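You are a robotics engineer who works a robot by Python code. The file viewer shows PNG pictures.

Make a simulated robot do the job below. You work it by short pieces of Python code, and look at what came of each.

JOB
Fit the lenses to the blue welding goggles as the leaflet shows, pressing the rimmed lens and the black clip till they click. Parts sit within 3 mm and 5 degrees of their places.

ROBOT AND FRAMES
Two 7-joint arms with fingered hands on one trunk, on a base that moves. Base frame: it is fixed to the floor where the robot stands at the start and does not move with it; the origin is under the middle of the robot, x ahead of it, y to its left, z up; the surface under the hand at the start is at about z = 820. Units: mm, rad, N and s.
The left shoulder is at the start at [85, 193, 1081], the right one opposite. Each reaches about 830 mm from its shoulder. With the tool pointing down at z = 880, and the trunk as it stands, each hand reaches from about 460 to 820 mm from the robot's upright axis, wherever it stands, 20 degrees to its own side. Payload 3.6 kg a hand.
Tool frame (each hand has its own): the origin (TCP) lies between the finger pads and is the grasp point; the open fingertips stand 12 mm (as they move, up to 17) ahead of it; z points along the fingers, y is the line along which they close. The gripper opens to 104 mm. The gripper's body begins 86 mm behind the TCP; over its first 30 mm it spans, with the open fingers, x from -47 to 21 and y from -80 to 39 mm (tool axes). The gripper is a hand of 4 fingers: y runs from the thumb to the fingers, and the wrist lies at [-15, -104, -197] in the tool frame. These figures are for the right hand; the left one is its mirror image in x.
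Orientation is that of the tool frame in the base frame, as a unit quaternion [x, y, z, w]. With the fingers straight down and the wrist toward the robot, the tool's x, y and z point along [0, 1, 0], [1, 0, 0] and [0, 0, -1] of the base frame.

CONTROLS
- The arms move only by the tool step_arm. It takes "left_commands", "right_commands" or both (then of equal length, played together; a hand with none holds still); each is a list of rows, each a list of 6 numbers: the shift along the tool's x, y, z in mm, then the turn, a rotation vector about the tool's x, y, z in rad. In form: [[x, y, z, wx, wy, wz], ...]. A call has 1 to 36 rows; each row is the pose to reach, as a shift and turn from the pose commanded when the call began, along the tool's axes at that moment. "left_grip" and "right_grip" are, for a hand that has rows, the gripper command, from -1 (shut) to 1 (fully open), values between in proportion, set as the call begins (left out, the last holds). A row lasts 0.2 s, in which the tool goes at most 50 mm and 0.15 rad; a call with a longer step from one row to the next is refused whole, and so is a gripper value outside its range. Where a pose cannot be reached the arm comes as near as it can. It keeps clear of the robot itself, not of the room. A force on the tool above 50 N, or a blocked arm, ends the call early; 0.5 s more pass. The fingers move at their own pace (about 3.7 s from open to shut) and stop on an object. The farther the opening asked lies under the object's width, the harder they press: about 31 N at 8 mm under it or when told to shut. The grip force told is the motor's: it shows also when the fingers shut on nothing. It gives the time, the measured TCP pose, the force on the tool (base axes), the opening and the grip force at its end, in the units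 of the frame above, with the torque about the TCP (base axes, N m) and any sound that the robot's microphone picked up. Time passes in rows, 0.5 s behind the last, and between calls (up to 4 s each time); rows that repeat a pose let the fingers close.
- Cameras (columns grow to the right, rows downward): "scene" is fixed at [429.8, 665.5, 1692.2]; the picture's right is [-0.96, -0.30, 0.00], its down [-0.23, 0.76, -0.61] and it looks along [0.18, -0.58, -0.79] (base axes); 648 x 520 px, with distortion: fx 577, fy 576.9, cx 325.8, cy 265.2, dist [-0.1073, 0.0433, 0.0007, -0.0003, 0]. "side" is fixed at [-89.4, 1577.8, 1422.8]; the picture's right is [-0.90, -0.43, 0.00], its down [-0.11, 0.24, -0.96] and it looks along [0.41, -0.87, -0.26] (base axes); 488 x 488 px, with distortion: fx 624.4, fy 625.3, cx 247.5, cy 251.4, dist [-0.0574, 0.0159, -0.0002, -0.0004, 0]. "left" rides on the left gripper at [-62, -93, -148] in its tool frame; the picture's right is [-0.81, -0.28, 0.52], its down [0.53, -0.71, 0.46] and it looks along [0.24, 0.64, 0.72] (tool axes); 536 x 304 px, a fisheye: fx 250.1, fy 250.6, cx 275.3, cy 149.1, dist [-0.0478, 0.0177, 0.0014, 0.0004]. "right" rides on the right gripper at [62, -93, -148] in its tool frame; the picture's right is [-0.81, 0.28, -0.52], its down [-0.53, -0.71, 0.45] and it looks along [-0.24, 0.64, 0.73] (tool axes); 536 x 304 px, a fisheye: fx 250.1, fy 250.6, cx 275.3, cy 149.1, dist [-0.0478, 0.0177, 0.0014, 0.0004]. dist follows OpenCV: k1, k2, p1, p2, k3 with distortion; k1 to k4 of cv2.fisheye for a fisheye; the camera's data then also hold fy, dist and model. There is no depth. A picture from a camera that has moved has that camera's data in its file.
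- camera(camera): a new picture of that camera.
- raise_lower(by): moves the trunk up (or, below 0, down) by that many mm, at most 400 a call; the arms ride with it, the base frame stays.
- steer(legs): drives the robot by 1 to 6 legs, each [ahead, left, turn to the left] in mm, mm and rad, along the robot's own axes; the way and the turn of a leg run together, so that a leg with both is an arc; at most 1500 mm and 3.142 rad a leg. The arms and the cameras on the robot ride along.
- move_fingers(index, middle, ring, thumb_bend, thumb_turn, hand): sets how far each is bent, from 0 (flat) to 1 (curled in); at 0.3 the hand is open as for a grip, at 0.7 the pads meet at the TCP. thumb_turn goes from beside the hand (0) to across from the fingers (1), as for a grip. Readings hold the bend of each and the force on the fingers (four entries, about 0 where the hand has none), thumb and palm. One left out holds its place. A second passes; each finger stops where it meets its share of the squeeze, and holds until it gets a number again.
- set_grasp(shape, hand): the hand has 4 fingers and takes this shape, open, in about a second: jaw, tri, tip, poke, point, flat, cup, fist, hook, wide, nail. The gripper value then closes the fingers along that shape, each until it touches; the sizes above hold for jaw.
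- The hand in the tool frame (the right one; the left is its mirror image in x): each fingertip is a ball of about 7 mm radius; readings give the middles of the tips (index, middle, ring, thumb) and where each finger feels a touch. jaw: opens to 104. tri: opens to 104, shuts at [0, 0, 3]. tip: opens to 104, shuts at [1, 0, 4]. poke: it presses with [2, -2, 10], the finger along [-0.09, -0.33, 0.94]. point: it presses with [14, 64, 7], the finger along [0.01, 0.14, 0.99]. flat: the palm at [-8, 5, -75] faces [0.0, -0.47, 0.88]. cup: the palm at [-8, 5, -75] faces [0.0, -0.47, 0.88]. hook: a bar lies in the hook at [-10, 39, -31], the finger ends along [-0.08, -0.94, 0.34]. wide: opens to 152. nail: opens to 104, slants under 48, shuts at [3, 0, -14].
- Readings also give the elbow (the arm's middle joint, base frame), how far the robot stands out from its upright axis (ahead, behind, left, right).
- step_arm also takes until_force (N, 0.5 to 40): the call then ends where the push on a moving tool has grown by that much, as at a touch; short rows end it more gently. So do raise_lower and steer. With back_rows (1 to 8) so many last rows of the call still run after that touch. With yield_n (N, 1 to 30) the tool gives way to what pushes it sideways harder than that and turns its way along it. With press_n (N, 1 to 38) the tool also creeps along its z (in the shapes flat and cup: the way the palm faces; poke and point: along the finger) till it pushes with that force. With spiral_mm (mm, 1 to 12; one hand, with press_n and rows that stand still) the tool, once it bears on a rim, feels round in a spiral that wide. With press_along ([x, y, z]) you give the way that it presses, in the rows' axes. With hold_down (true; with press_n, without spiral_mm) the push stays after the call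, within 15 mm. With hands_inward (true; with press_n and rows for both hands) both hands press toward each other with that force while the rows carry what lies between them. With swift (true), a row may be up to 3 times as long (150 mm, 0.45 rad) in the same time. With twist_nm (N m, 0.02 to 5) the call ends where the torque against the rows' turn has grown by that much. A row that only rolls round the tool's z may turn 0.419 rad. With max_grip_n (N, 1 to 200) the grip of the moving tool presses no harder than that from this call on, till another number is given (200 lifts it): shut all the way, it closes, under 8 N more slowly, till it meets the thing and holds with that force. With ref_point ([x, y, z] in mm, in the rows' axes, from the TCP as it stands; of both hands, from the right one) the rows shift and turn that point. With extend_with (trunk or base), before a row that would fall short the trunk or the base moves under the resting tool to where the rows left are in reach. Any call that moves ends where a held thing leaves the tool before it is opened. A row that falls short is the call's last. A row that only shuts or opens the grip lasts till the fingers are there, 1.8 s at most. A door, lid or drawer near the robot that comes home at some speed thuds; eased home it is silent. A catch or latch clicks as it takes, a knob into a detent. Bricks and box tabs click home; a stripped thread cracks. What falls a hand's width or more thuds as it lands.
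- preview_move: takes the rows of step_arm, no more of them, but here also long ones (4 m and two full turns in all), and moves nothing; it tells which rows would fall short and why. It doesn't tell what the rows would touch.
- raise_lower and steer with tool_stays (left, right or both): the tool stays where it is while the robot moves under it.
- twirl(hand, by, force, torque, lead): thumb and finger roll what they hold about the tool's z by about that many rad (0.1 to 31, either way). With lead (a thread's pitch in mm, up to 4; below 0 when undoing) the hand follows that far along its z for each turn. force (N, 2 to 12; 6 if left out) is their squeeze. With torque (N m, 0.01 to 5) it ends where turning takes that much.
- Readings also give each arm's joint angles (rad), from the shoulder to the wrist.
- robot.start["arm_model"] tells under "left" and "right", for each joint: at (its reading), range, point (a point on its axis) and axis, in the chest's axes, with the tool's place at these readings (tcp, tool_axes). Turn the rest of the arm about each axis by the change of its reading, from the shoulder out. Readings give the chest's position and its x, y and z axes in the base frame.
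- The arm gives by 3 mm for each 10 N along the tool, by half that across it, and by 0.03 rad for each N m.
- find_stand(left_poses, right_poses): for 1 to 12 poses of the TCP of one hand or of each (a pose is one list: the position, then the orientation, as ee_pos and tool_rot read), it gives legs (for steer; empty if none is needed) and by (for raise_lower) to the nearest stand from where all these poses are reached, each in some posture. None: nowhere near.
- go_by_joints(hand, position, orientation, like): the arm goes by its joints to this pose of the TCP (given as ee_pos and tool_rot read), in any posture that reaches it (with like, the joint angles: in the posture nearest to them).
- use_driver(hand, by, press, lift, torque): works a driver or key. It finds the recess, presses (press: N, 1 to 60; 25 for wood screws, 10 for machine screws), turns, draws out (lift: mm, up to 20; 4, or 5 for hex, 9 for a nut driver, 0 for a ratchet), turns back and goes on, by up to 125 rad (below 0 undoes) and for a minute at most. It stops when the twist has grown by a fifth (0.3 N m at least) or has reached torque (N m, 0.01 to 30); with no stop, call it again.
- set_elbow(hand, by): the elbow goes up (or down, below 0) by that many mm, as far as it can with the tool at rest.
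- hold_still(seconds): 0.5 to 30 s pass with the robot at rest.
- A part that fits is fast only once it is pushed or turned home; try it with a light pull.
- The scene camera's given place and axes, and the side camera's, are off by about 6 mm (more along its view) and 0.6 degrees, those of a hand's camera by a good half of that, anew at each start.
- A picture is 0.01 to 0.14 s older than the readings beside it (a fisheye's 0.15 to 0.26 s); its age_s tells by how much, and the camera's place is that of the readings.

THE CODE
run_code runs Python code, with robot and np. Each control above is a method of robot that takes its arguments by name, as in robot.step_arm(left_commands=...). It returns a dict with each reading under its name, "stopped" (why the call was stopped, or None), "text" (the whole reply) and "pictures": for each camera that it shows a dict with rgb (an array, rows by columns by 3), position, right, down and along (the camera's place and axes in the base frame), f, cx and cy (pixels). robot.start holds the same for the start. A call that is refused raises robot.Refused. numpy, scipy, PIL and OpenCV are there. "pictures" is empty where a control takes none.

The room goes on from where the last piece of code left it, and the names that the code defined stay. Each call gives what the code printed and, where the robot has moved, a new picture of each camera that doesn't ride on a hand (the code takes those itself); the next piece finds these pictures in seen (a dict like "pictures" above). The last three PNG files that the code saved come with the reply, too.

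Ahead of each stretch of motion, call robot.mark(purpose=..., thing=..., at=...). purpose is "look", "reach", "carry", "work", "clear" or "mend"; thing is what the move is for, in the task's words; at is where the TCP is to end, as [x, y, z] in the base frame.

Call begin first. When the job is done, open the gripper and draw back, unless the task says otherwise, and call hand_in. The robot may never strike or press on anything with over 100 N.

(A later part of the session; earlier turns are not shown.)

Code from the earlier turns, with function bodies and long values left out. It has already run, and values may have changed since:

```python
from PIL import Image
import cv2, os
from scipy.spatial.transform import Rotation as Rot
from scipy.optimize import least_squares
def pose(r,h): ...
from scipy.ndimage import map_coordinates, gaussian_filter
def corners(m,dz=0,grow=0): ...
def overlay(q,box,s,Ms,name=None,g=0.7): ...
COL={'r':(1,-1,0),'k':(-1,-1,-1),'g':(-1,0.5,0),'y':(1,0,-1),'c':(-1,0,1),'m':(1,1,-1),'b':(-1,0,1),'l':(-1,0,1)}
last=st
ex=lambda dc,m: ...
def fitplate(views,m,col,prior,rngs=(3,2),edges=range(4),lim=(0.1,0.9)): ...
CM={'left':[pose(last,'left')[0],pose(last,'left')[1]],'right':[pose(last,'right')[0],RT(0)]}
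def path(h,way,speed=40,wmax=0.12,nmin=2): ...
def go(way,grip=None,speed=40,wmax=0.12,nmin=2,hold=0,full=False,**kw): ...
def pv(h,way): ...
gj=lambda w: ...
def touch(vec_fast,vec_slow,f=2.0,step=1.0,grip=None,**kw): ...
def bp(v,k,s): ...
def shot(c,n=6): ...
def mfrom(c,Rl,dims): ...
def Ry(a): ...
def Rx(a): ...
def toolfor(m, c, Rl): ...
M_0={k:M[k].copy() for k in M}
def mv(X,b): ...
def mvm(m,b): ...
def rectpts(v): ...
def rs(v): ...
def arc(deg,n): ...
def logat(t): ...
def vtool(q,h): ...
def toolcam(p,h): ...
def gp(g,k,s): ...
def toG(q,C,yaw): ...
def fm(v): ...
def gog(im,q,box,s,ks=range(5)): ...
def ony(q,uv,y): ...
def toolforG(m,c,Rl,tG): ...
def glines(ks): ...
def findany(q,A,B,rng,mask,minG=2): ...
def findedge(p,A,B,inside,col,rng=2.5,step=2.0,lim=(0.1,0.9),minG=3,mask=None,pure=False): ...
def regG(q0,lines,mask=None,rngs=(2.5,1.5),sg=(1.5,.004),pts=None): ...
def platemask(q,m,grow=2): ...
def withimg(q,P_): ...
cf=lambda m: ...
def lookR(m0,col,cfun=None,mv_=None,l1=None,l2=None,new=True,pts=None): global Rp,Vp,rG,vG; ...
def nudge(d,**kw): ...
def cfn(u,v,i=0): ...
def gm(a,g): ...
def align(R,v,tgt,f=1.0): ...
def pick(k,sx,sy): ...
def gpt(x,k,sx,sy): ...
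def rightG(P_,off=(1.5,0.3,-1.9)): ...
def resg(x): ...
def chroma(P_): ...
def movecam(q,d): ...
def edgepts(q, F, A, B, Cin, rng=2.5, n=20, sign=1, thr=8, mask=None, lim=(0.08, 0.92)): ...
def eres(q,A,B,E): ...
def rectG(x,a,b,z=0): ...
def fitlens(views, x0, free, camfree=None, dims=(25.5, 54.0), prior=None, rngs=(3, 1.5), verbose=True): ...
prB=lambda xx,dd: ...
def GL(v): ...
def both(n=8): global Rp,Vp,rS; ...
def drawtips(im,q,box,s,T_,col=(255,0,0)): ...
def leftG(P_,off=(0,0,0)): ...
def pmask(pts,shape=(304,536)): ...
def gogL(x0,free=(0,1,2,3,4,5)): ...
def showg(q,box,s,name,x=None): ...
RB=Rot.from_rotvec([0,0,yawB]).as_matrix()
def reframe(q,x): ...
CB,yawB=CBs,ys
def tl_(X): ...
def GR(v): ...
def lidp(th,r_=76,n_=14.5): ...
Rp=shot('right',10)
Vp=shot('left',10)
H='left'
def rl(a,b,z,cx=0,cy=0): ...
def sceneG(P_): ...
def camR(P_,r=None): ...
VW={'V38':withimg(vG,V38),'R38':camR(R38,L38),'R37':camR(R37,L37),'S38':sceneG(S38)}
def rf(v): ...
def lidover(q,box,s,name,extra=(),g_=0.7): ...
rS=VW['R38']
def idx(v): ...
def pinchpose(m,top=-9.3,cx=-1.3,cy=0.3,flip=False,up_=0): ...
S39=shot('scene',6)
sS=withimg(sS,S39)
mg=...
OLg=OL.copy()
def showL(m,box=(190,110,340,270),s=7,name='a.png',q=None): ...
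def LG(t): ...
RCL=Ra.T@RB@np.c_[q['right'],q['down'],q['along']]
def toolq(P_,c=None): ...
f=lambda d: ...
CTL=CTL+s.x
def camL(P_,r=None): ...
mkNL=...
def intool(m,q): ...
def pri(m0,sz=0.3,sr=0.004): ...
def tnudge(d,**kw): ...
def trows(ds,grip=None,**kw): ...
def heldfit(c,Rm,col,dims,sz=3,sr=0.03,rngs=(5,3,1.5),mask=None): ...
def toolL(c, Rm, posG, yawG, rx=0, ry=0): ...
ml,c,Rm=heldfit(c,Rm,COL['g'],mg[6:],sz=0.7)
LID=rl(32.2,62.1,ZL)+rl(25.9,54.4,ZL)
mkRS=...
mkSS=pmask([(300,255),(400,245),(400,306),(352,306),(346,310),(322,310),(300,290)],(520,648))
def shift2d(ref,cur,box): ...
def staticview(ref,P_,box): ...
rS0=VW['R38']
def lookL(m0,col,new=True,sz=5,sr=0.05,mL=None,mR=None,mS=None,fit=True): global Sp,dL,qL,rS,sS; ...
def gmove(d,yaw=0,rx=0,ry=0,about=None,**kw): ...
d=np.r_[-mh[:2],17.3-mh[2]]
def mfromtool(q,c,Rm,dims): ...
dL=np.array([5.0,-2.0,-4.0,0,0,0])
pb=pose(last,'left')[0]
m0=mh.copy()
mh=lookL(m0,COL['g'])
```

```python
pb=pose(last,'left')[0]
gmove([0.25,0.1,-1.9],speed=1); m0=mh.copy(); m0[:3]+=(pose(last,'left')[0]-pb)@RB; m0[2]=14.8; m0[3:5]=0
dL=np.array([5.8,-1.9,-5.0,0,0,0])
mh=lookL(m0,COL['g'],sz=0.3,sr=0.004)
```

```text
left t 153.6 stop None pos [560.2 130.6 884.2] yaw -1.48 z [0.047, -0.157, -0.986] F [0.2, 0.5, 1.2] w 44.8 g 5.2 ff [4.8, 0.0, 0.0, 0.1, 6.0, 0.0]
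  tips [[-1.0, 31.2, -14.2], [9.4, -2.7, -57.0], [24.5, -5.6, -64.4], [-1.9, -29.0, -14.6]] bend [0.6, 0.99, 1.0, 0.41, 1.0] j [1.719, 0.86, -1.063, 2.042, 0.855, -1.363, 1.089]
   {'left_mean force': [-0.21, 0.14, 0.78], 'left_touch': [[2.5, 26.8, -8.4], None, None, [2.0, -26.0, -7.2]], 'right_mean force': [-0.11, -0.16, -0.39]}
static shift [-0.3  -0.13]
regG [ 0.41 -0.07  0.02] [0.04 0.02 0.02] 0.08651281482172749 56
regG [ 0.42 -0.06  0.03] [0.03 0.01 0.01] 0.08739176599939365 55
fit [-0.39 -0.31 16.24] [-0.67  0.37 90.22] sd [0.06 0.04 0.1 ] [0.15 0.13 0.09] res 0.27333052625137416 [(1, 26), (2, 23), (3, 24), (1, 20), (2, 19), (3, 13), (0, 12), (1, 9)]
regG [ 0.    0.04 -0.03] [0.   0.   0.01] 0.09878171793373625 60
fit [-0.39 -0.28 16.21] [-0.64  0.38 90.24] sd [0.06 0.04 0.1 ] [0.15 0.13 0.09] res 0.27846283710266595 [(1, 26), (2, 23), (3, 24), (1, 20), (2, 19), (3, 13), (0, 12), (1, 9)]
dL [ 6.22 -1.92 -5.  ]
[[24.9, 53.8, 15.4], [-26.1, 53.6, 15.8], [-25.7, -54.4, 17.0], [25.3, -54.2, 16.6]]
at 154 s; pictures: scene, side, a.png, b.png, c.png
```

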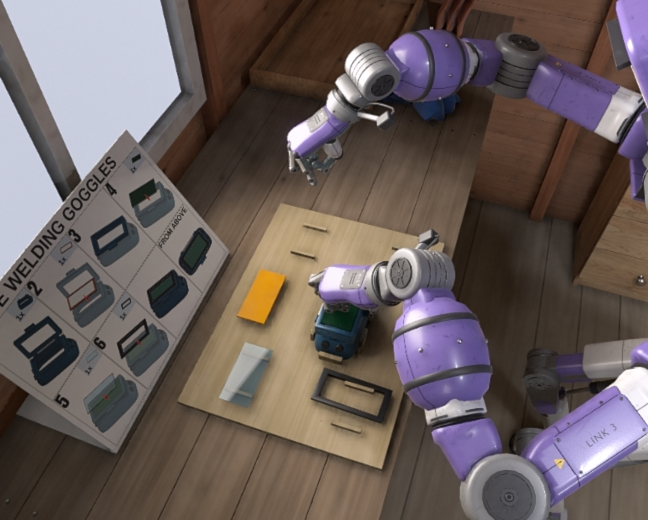

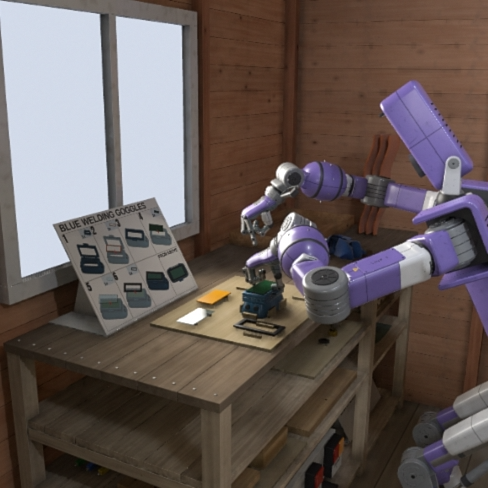

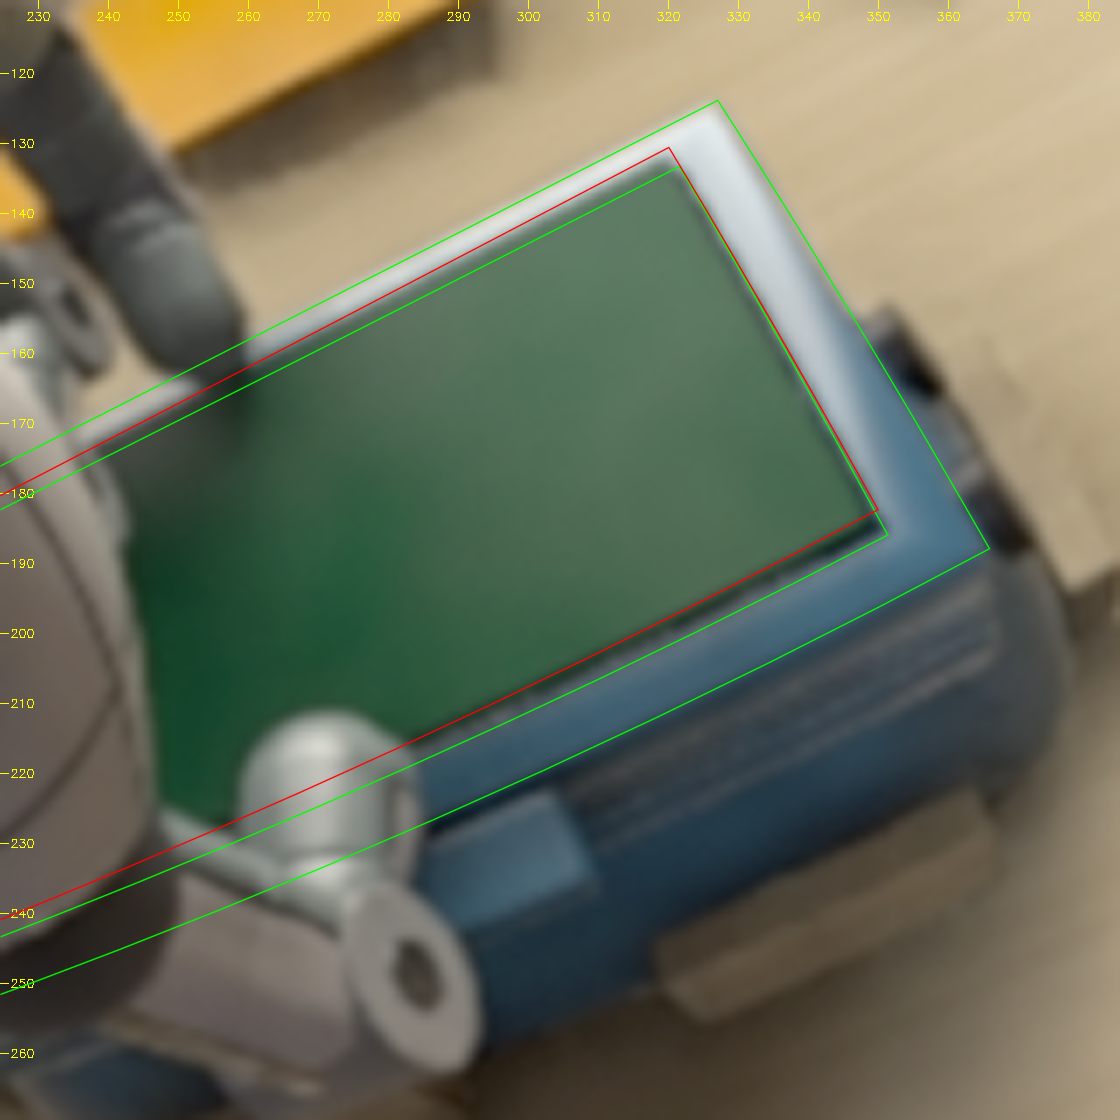

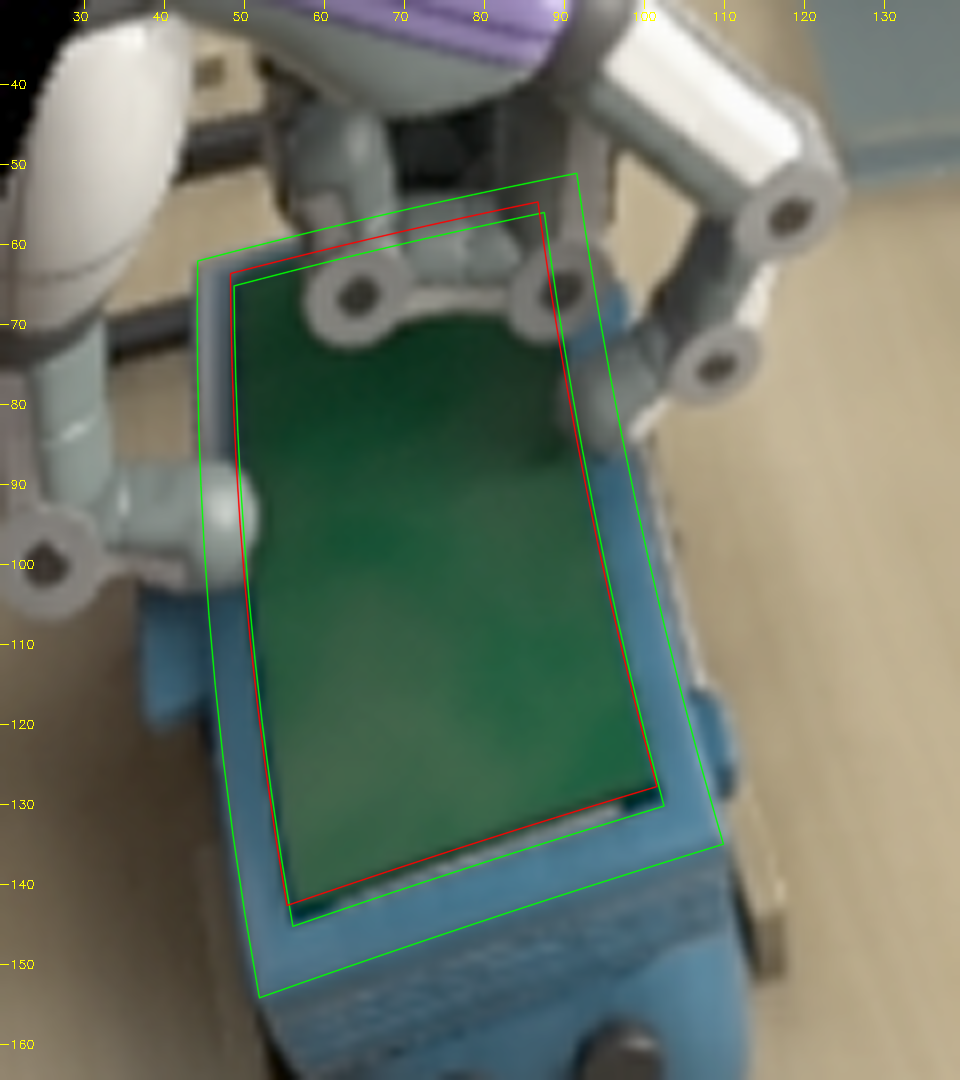

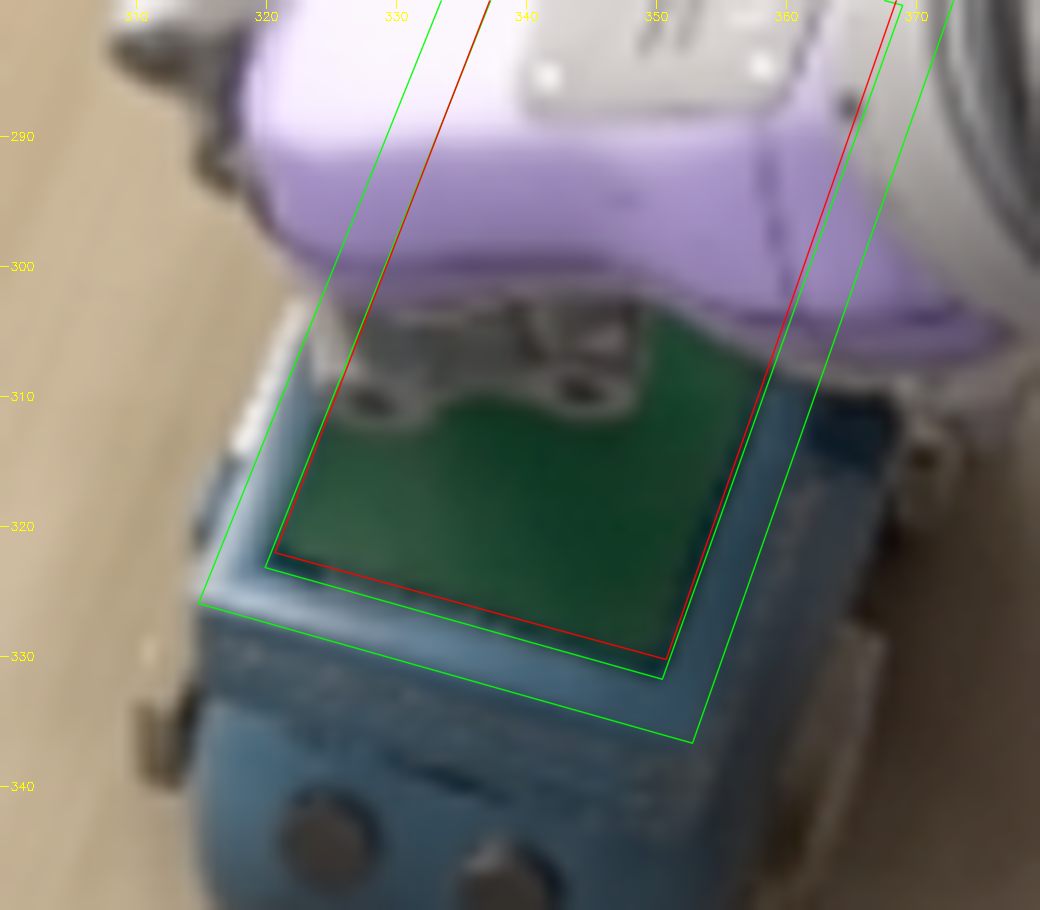

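```python
robot.mark(purpose="clear",thing="green lens",at=[570,150,915])
POSE_G=(pose(last,'left'),[CM['left'][0].copy(),CM['left'][1].copy()],c.copy(),Rm.copy()); V44=Vp; qL44=qL
trows([[0,0,0],[0,0,0],[0,0,0],[0,0,-0.5]],grip=gj(49))
m0=np.array([0,0,6,0,0,np.pi/2,108,51,3.])
mh=lookL(m0,COL['g'],fit=False)
```

```text
left t 155.1 stop None pos [560.5 130.5 884.7] yaw -1.48 z [0.046, -0.159, -0.986] F [2.1, 0.2, 2.4] w 48.5 g 0.0 ff [0.1, 0.0, 0.0, 0.0, 3.1, 0.1]
  tips [[-1.0, 30.9, -12.4], [9.4, -2.7, -57.0], [24.5, -5.6, -64.4], [-1.7, -31.5, -14.0]] bend [0.59, 0.99, 1.0, 0.39, 1.0] j [1.719, 0.859, -1.061, 2.04, 0.857, -1.365, 1.089]
   {'left_touch': [None, None, None, [1.8, -26.1, -5.1]]}
static shift [-0.29 -0.14]
regG [-0.06 -0.01  0.29] [0.05 0.   0.07] 0.14153255055982839 75
regG [-0.07  0.02  0.33] [ 0.04 -0.02  0.05] 0.11574039819375657 74
regG [-0.05  0.    0.06] [0.01 0.   0.04] 0.11510623599421654 73
dL [ 5.67 -1.88 -4.61]
[[25.5, 54.0, 6.0], [-25.5, 54.0, 6.0], [-25.5, -54.0, 6.0], [25.5, -54.0, 6.0]]
at 155 s; pictures: scene, side, a.png, b.png, c.png
```

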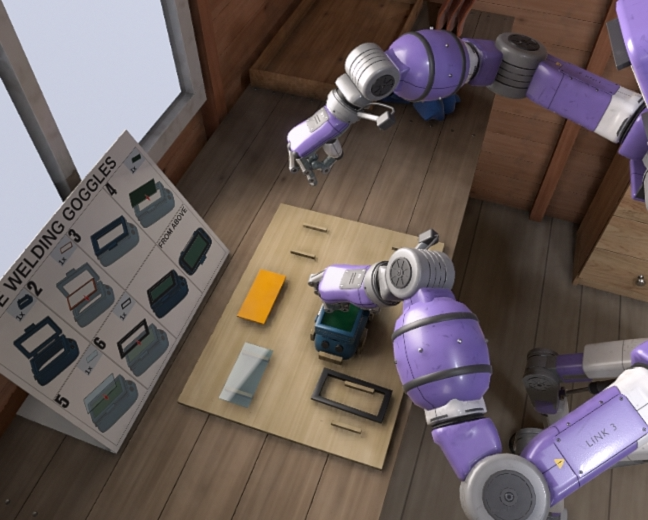

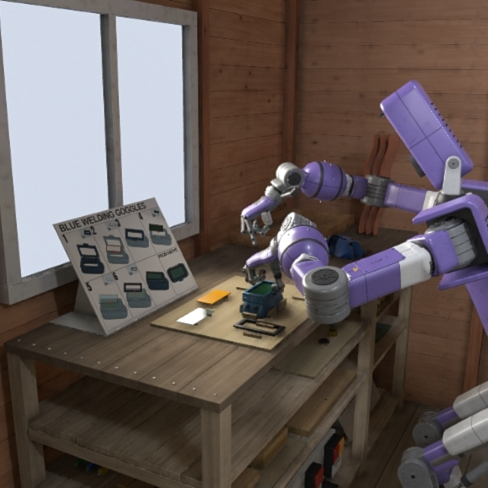

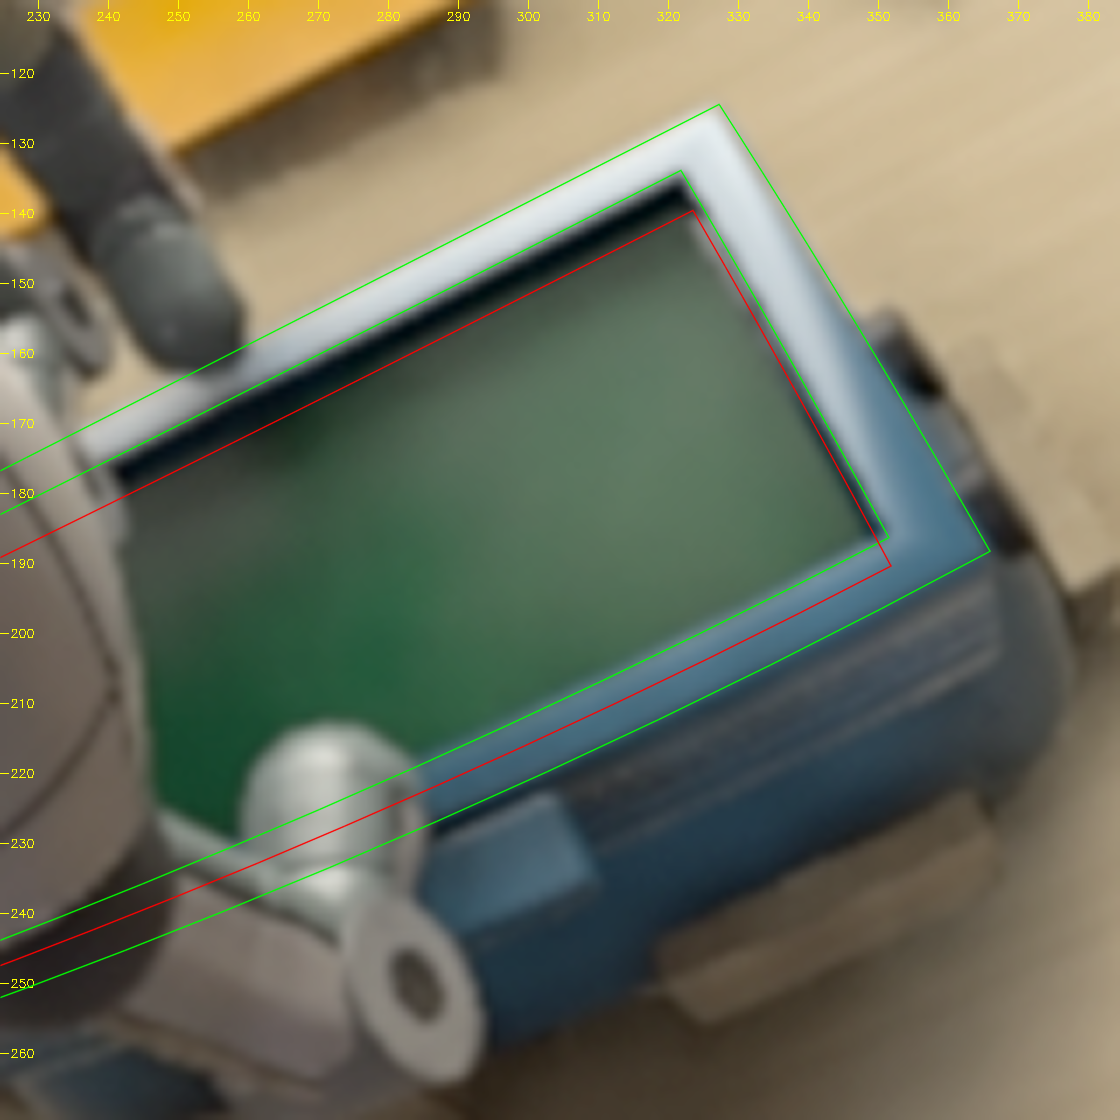

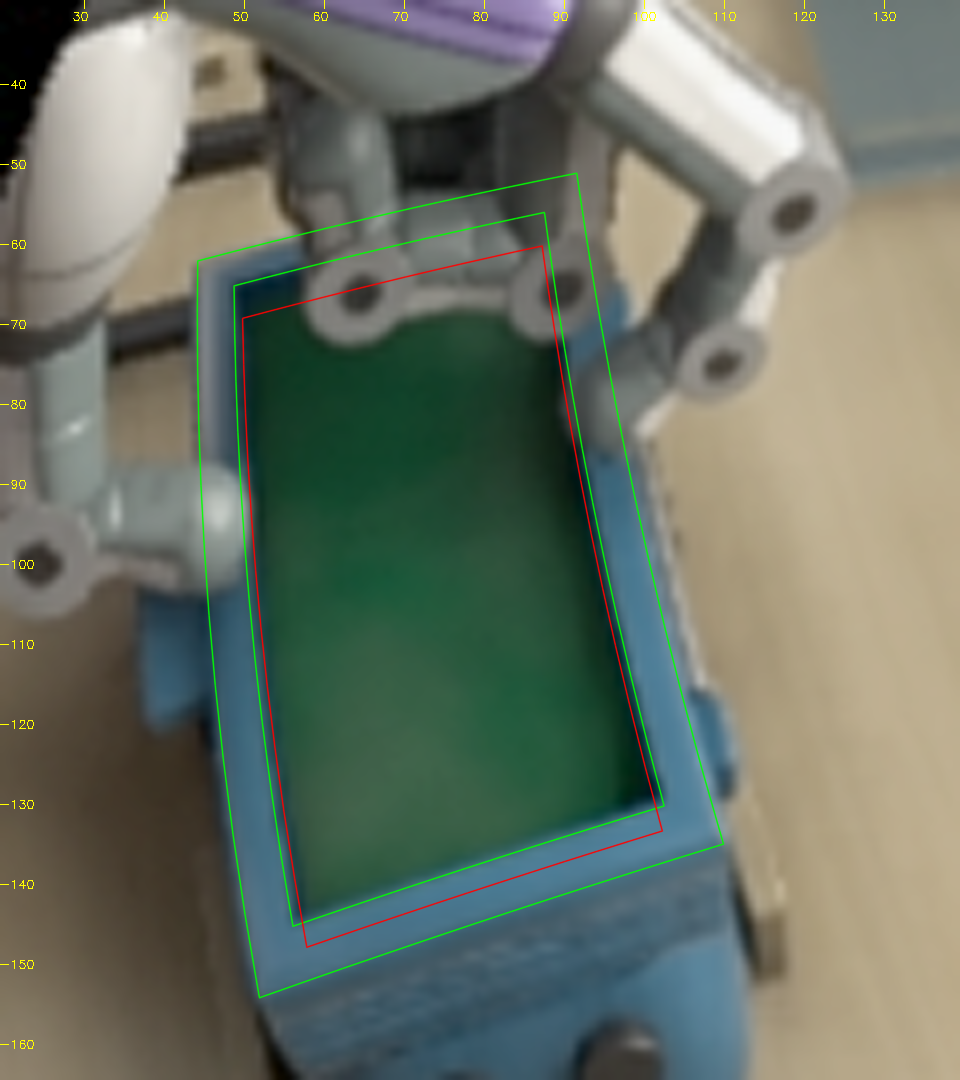

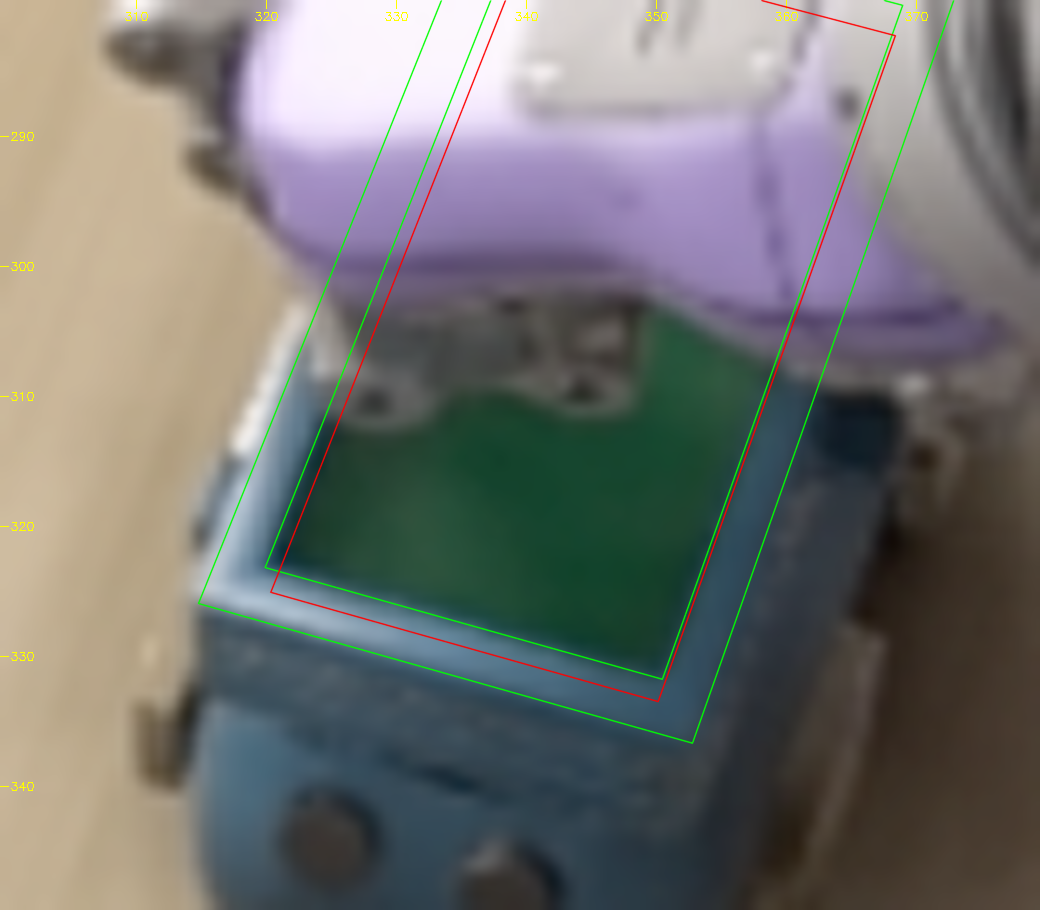

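```python
print(M_0, COL)
def toGm(m):
    m=m.copy(); m[:3]=RB.T@(m[:3]-CB); m[5]-=yawB; return m
kc=[k for k in M_0 if abs(M_0[k][0]-690)<12 and M_0[k][1]>200][0]; kk=[k for k in M_0 if M_0[k][6]>115][0]
mc=toGm(M_0[kc]); mc[1]+=2; print(kc,kk,mc)
s39=withimg(sS,S39)
mc=fitplate([(sS,None),(rS,None)],mc,COL[kc],pri(mc,0.5,0.002),rngs=(3,2,1.5))
overlay(sS,(205,330,285,415),11,[mc],'a.png'); overlay(rS,(100,0,170,65),13,[mc],'b.png')
```

```text
{'g': array([529.74, -22.21, 834.17,  -0.1 ,  -0.  ,   0.28, 108.46,  51.06,   2.94]), 'y': array([719.79, 123.47, 839.16,   0.  ,   0.  ,   1.53, 106.88,  50.37,   2.85]), 'c': array([689.98, 276.47, 838.07,  -0.  ,   0.  ,   1.53, 107.49,  50.74,   1.41]), 'k': array([515.58, 261.2 , 833.29,   0.  ,  -0.  ,  -0.07, 118.89,  59.96,   1.81]), 'r': array([684.1 , -14.12, 839.69,  -0.  ,  -0.  ,  -0.66, 107.88,  50.74,   4.04]), 'm': array([604.96, 127.95, 827.38,  -0.  ,  -0.  ,   1.53, 461.82, 339.86,   5.  ])} {'r': (1, -1, 0), 'k': (-1, -1, -1), 'g': (-1, 0.5, 0), 'y': (1, 0, -1), 'c': (-1, 0, 1), 'm': (1, 1, -1), 'b': (-1, 0, 1), 'l': (-1, 0, 1), 's': (1, -1, 0)}
c k [123.01 152.21 -35.15  -0.     0.     1.56 107.49  50.74   1.41]
fit [119.57 154.9  -36.53] [-0.11 -0.   89.48] sd [0.09 0.13 0.17] [0.1  0.11 0.16] res 0.27441435960711236 [(0, 12), (1, 24), (2, 11), (3, 24), (0, 10), (1, 15), (2, 11), (3, 15)]
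at 155 s; pictures: a.png, b.png
```

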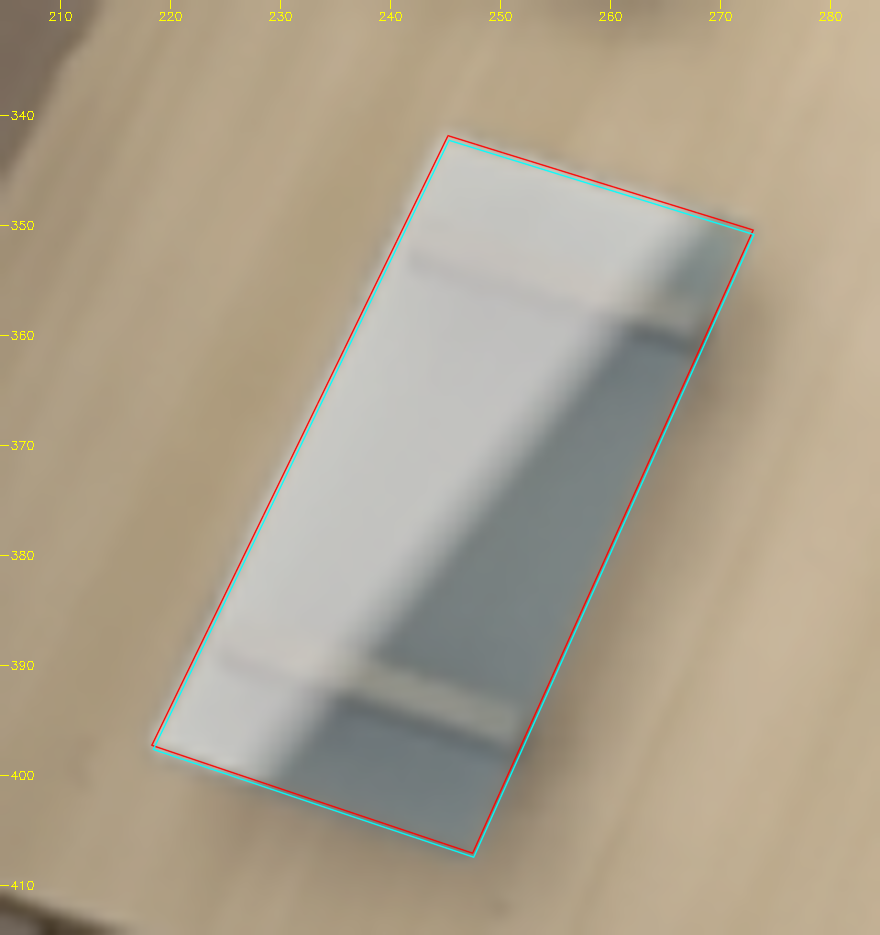

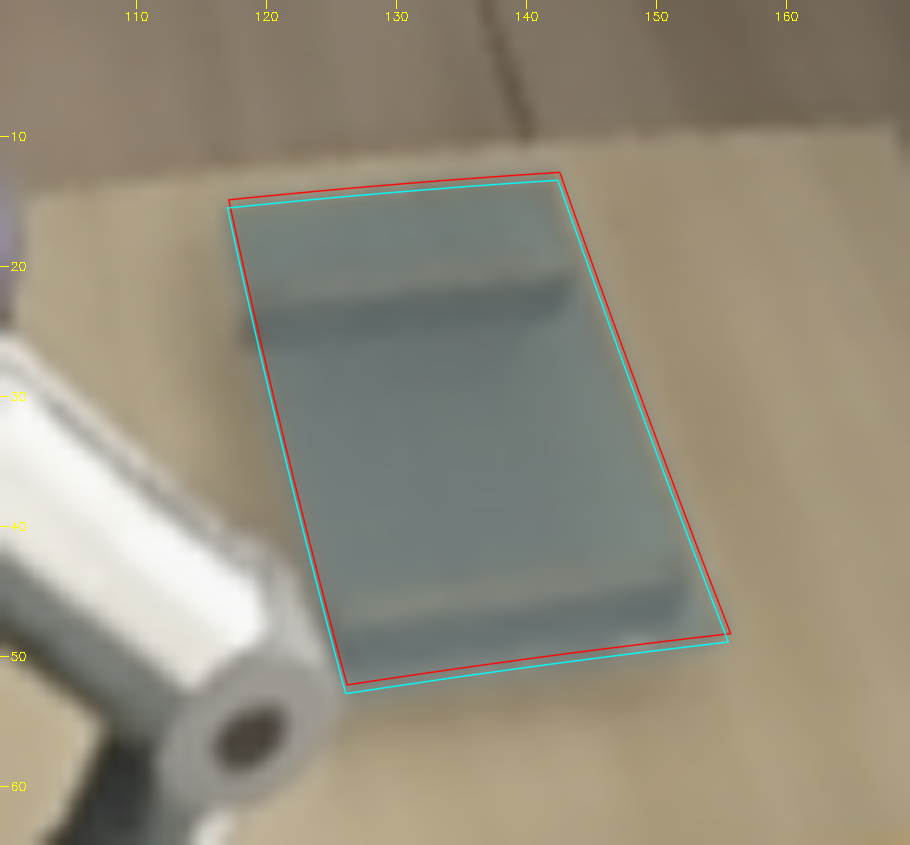

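```python
OL0=OLg-RB@[4.1,-2.4,-2.8]; OL=OL0.copy(); dL0=np.array([5.8-4.1,-1.9+2.4,-4.9+2.8,0,0,0])
mc[6:]=[108,51,1.5]; mc[3:5]=0
pp_,Rpp=pinchpose(mc,top=-9.6,cx=0.8,cy=0.3); Rpp=Rpp@Rot.from_rotvec([-0.012,0,0]).as_matrix()
p0,R0=CM['left']
robot.mark(purpose="reach",thing="clear lens",at=pp_.round(1).tolist())
go([(p0+[0,0,12],R0),(p0+[25,35,32],Rpp),(pp_+[-12,-15,50],Rpp),(pp_+[0,0,14],Rpp)],speed=22,hold=2)
both(); Sp=shot('scene',8); sS=withimg(sS,Sp); q=camL(Vp)
ml=fitplate([(q,mkNL)],mc,COL['c'],pri(mc,0.02,0.002),rngs=(7,3,1.5)); intool(ml,q)
ml=fitplate([(q,mkNL)],ml,COL['c'],pri(mc,5,0.004),rngs=(2,1.5)); c,Rm=intool(ml,q)
TG=showL(ml,(225,110,375,270))
box=(70,0,200,80); rS=staticview(rS0,Rp,(62,150,120,195))
Image.fromarray(drawtips(overlay(rS,box,9,[mc]),rS,box,9,TG[[0,3]],(255,255,0))).save('b.png')
lidover(sS,(300,255,385,350),11,'c.png',[(corners(np.array([0,0,6,0,0,np.pi/2,108,51,3.])),(255,0,0))])
```

```text
left t 158.4 stop None pos [684.5 282.3 846.6] yaw -1.78 z [0.015, -0.004, -1.0] F [-0.1, 0.0, 0.4] w 48.9 g 0.2 ff [0.1, 0.1, 0.0, 0.0, 0.1, 0.1]
  tips [[-1.0, 30.9, -12.4], [9.3, -3.7, -47.8], [24.7, -6.4, -55.1], [-0.8, -32.2, -13.9]] bend [0.59, 0.93, 0.95, 0.38, 1.0] j [1.775, 0.805, -1.061, 1.342, 0.986, -1.121, 0.457]
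   {'left_mean force': [0.17, 0.24, 0.1], 'right_mean force': [-0.1, 0.01, -0.06]}
fit [117.99 152.93 -36.53] [-0.05  0.29 90.78] sd [0.07 0.05 0.02] [0.11 0.11 0.17] res 0.37010965042963834 [(1, 26), (2, 23), (3, 28)]
plate top centre in tool [-1.95 -2.03  5.11] u [1.0, -0.018, -0.003] v [-0.018, -1.0, -0.021] TCP [119.95 154.89 -31.4 ]
fit [120.22 153.1  -39.95] [-0.06  0.02 89.84] sd [0.26 0.05 0.43] [0.19 0.23 0.14] res 0.09768314458106951 [(1, 26), (2, 23), (3, 32)]
plate top centre in tool [-1.75  0.15  8.56] u [1.0, -0.001, -0.003] v [-0.001, -1.0, -0.016] TCP [119.95 154.89 -31.4 ]
static shift [-0.32 -0.1 ]
at 158 s; pictures: scene, side, a.png, b.png, c.png
```

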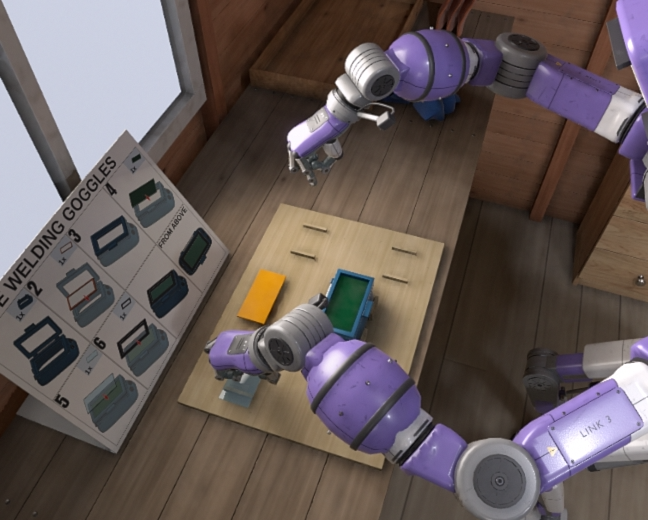

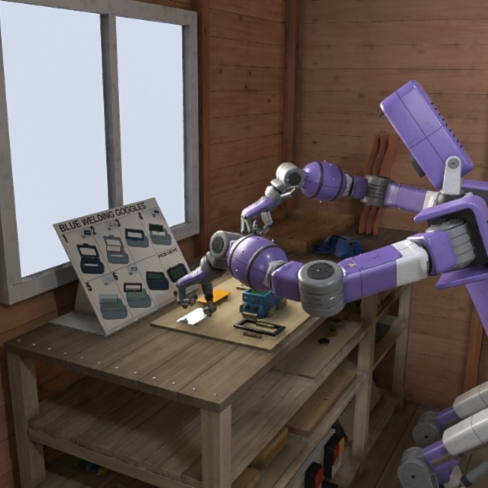

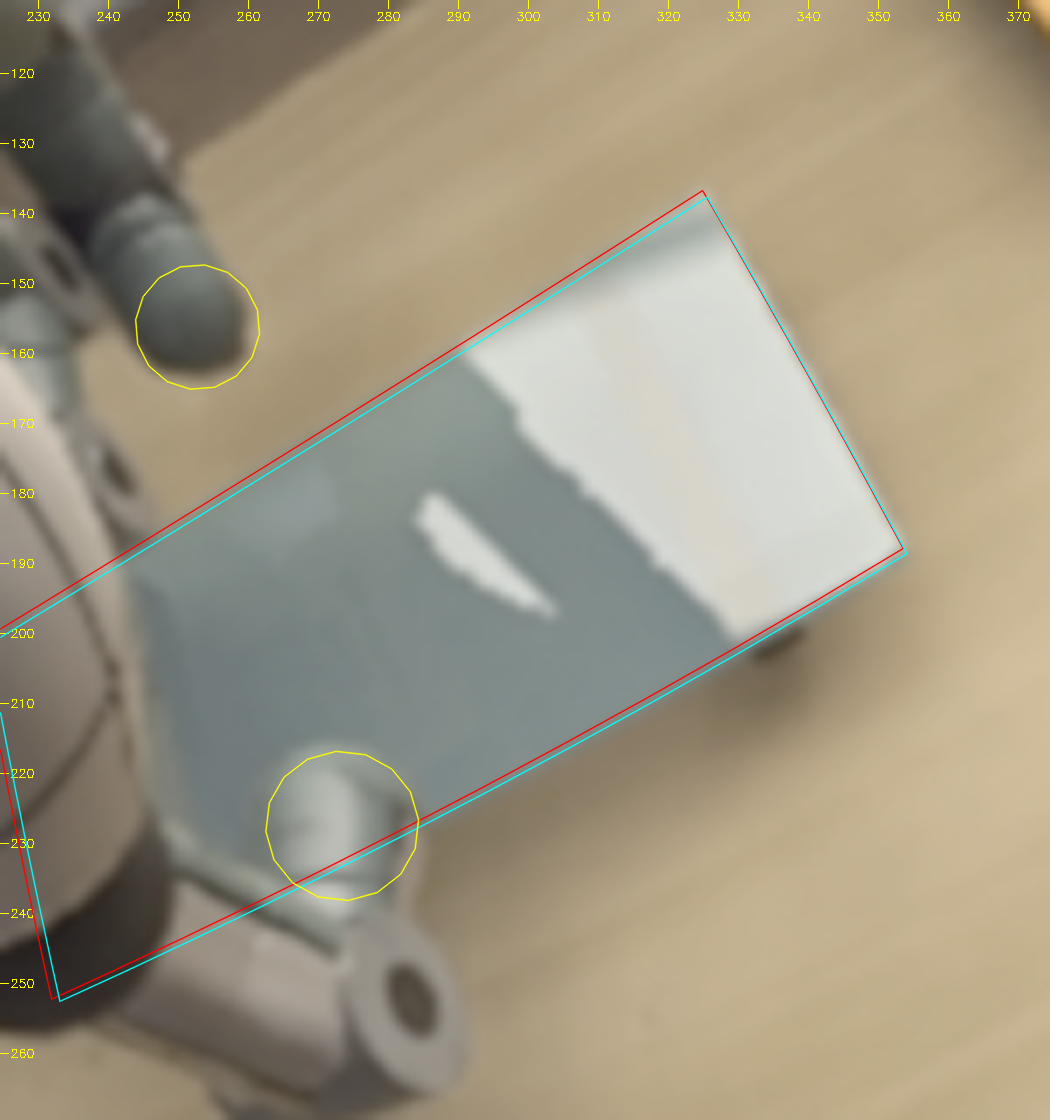

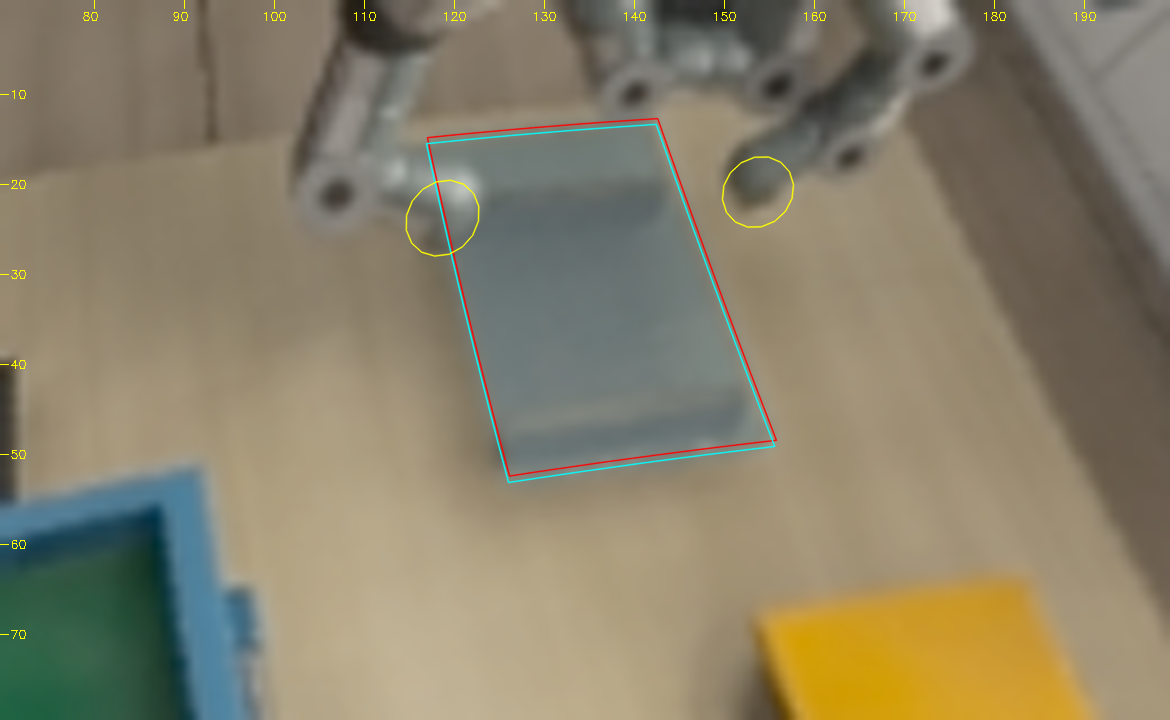

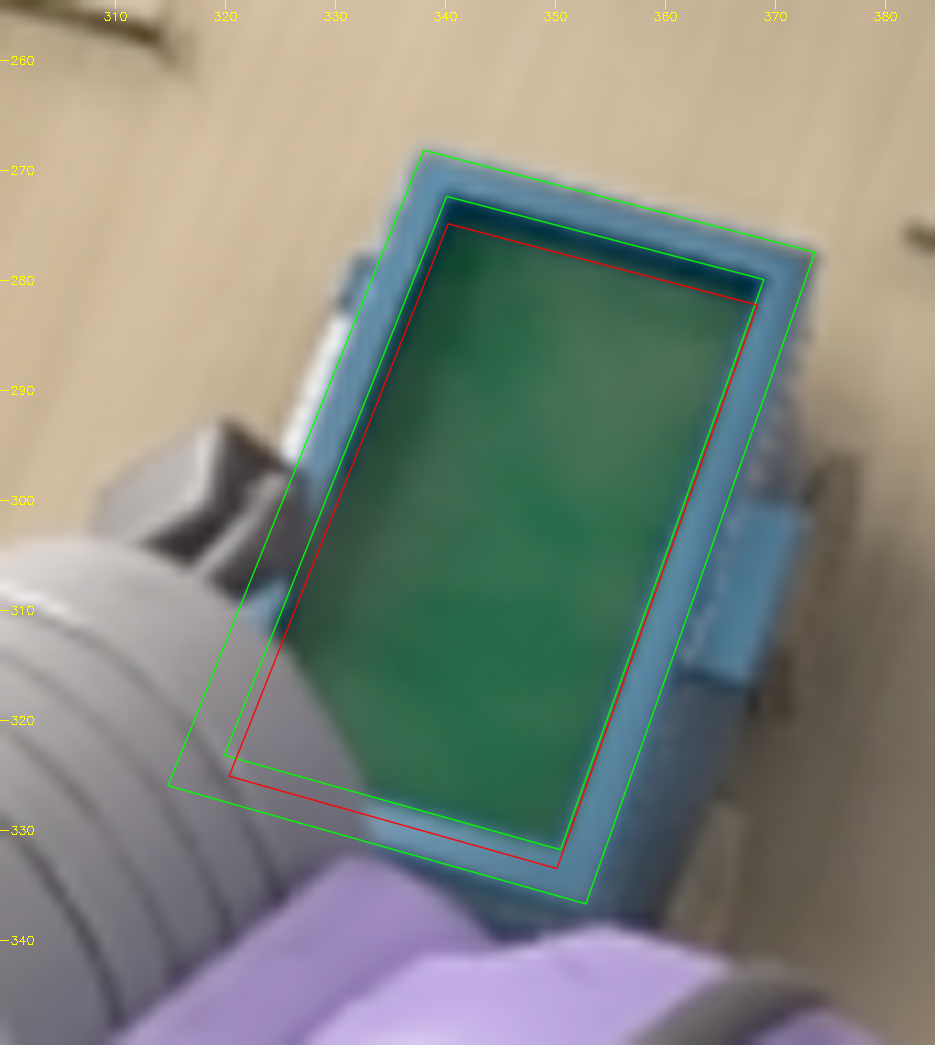

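```python
r=trows([[-1,0,6],[-2,0,11],[-2.5,0,15],[-2.5,0,17.3],[-2.5,0,17.3]])
both(); q=camL(Vp)
m0=mfromtool(q,c-np.array([-2.5,0,17.3]),Rm,ml[6:])
ml=fitplate([(q,mkNL)],m0,COL['c'],pri(m0,3,0.01),rngs=(3,1.5)); c,Rm=intool(ml,q); showL(ml)
```

```text
left t 159.5 stop None pos [684.1 279.2 827.8] yaw -1.78 z [0.013, -0.004, -1.0] F [0.1, 0.2, 0.9] w 48.9 g 0.1 ff [0.2, 0.1, 0.0, 0.0, 0.1, 0.0]
  tips [[-1.0, 30.9, -12.4], [9.3, -3.7, -47.8], [24.7, -6.4, -55.1], [-0.8, -32.2, -13.9]] bend [0.59, 0.93, 0.95, 0.38, 1.0] j [1.744, 0.796, -1.066, 1.337, 0.963, -1.089, 0.471]
fit [119.82 152.74 -42.18] [-0.23  0.24 89.73] sd [0.59 0.08 0.92] [0.29 0.54 0.17] res 0.08940804184233783 [(1, 21), (2, 24), (3, 21)]
plate top centre in tool [ 0.93  0.28 -8.03] u [1.0, 0.001, 0.0] v [0.001, -1.0, -0.017] TCP [119.63 151.78 -50.2 ]
at 160 s; pictures: scene, side, a.png
```

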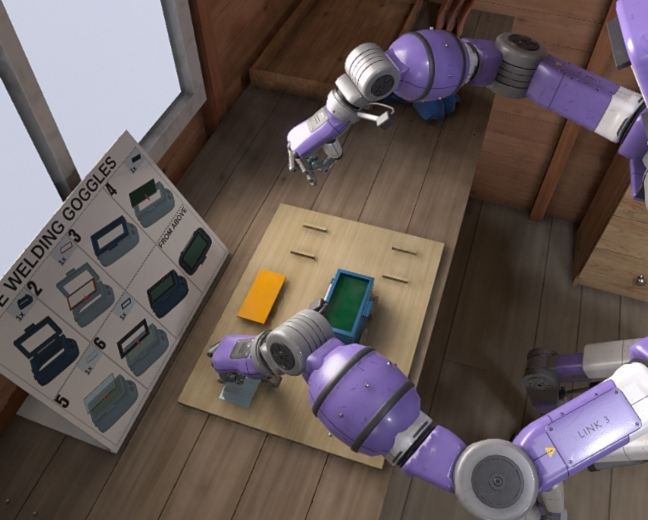

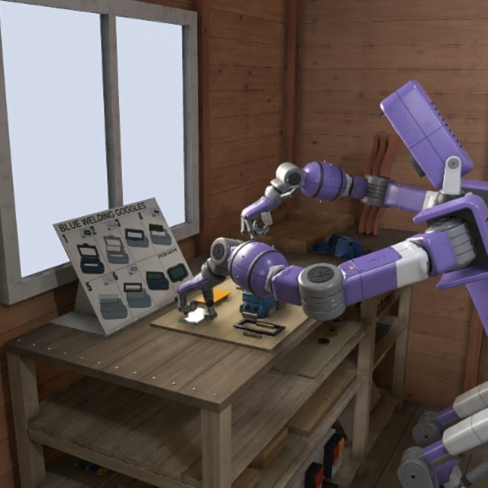

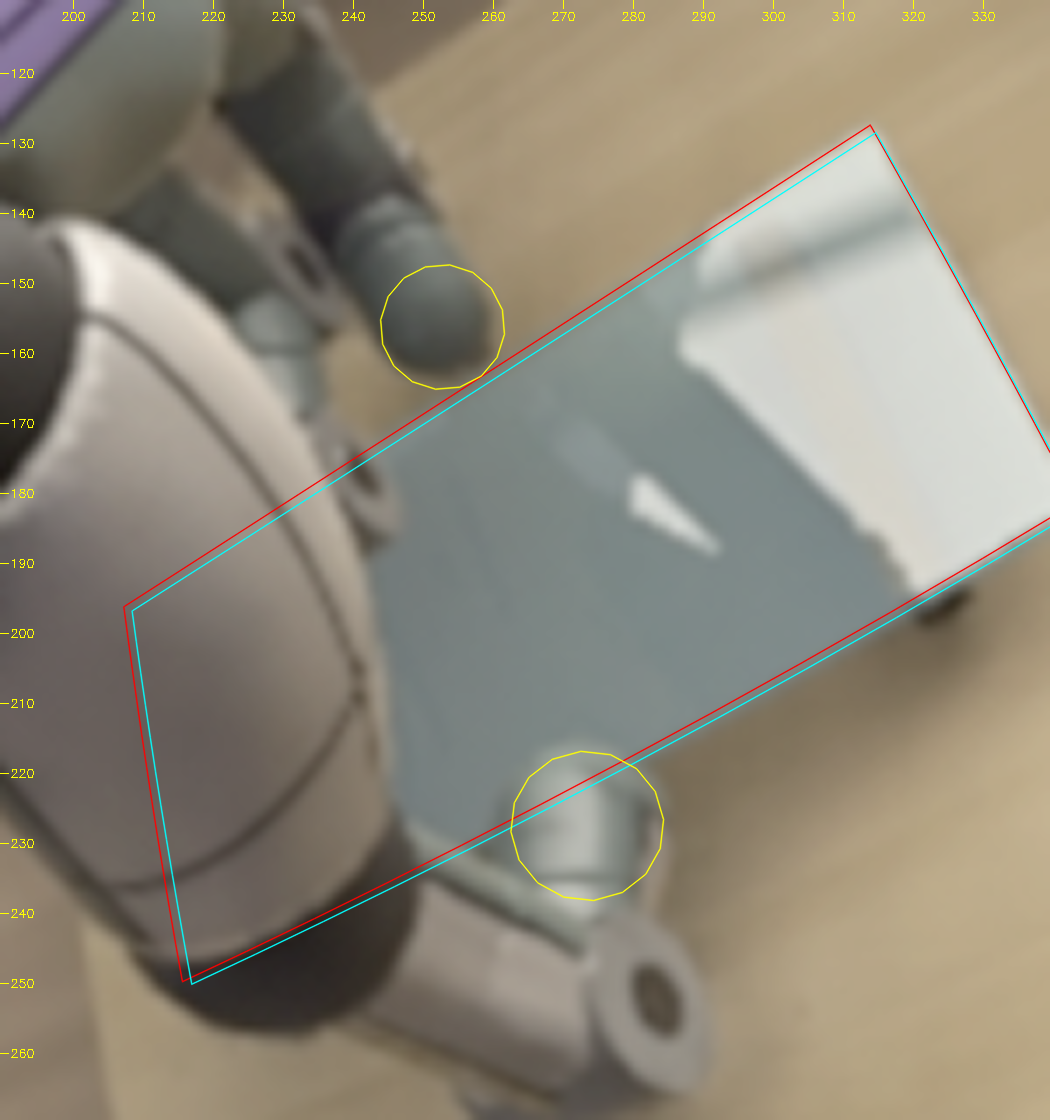

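```python
r=trows([[0,0,0.3]]*4,grip=gj(36),max_grip_n=5)
both(); ml,c2,Rm2=heldfit(c,Rm,COL['c'],ml[6:],rngs=(3,1.5)); showL(ml)
```

```text
left t 160.9 stop None pos [684.2 279.6 830.5] yaw -1.78 z [0.013, -0.004, -1.0] F [-0.8, 0.4, 2.4] w 43.9 g 4.9 ff [5.1, 0.0, 0.0, 0.0, 5.9, 0.0]
  tips [[-0.7, 30.1, -13.6], [8.0, -2.8, -56.0], [24.4, -6.8, -62.4], [-1.2, -30.2, -14.9]] bend [0.61, 0.98, 1.0, 0.4, 1.0] j [1.745, 0.796, -1.065, 1.337, 0.963, -1.091, 0.469]
   {'left_mean force': [-0.29, 0.28, 2.49], 'left_touch': [[2.4, 26.3, -7.9], None, None, [-2.0, -24.6, -9.1]], 'right_mean force': [-0.2, -0.03, 0.23]}
fit [120.48 153.35 -39.09] [-0.45  0.18 89.84] sd [1.28 0.15 1.96] [0.37 1.17 0.2 ] res 0.09025333510507313 [(1, 21), (2, 24), (3, 19)]
plate top centre in tool [ 1.13  0.86 -8.41] u [1.0, -0.002, 0.004] v [-0.001, -1.0, -0.016] TCP [119.72 152.19 -47.5 ]
at 161 s; pictures: scene, side, a.png
```

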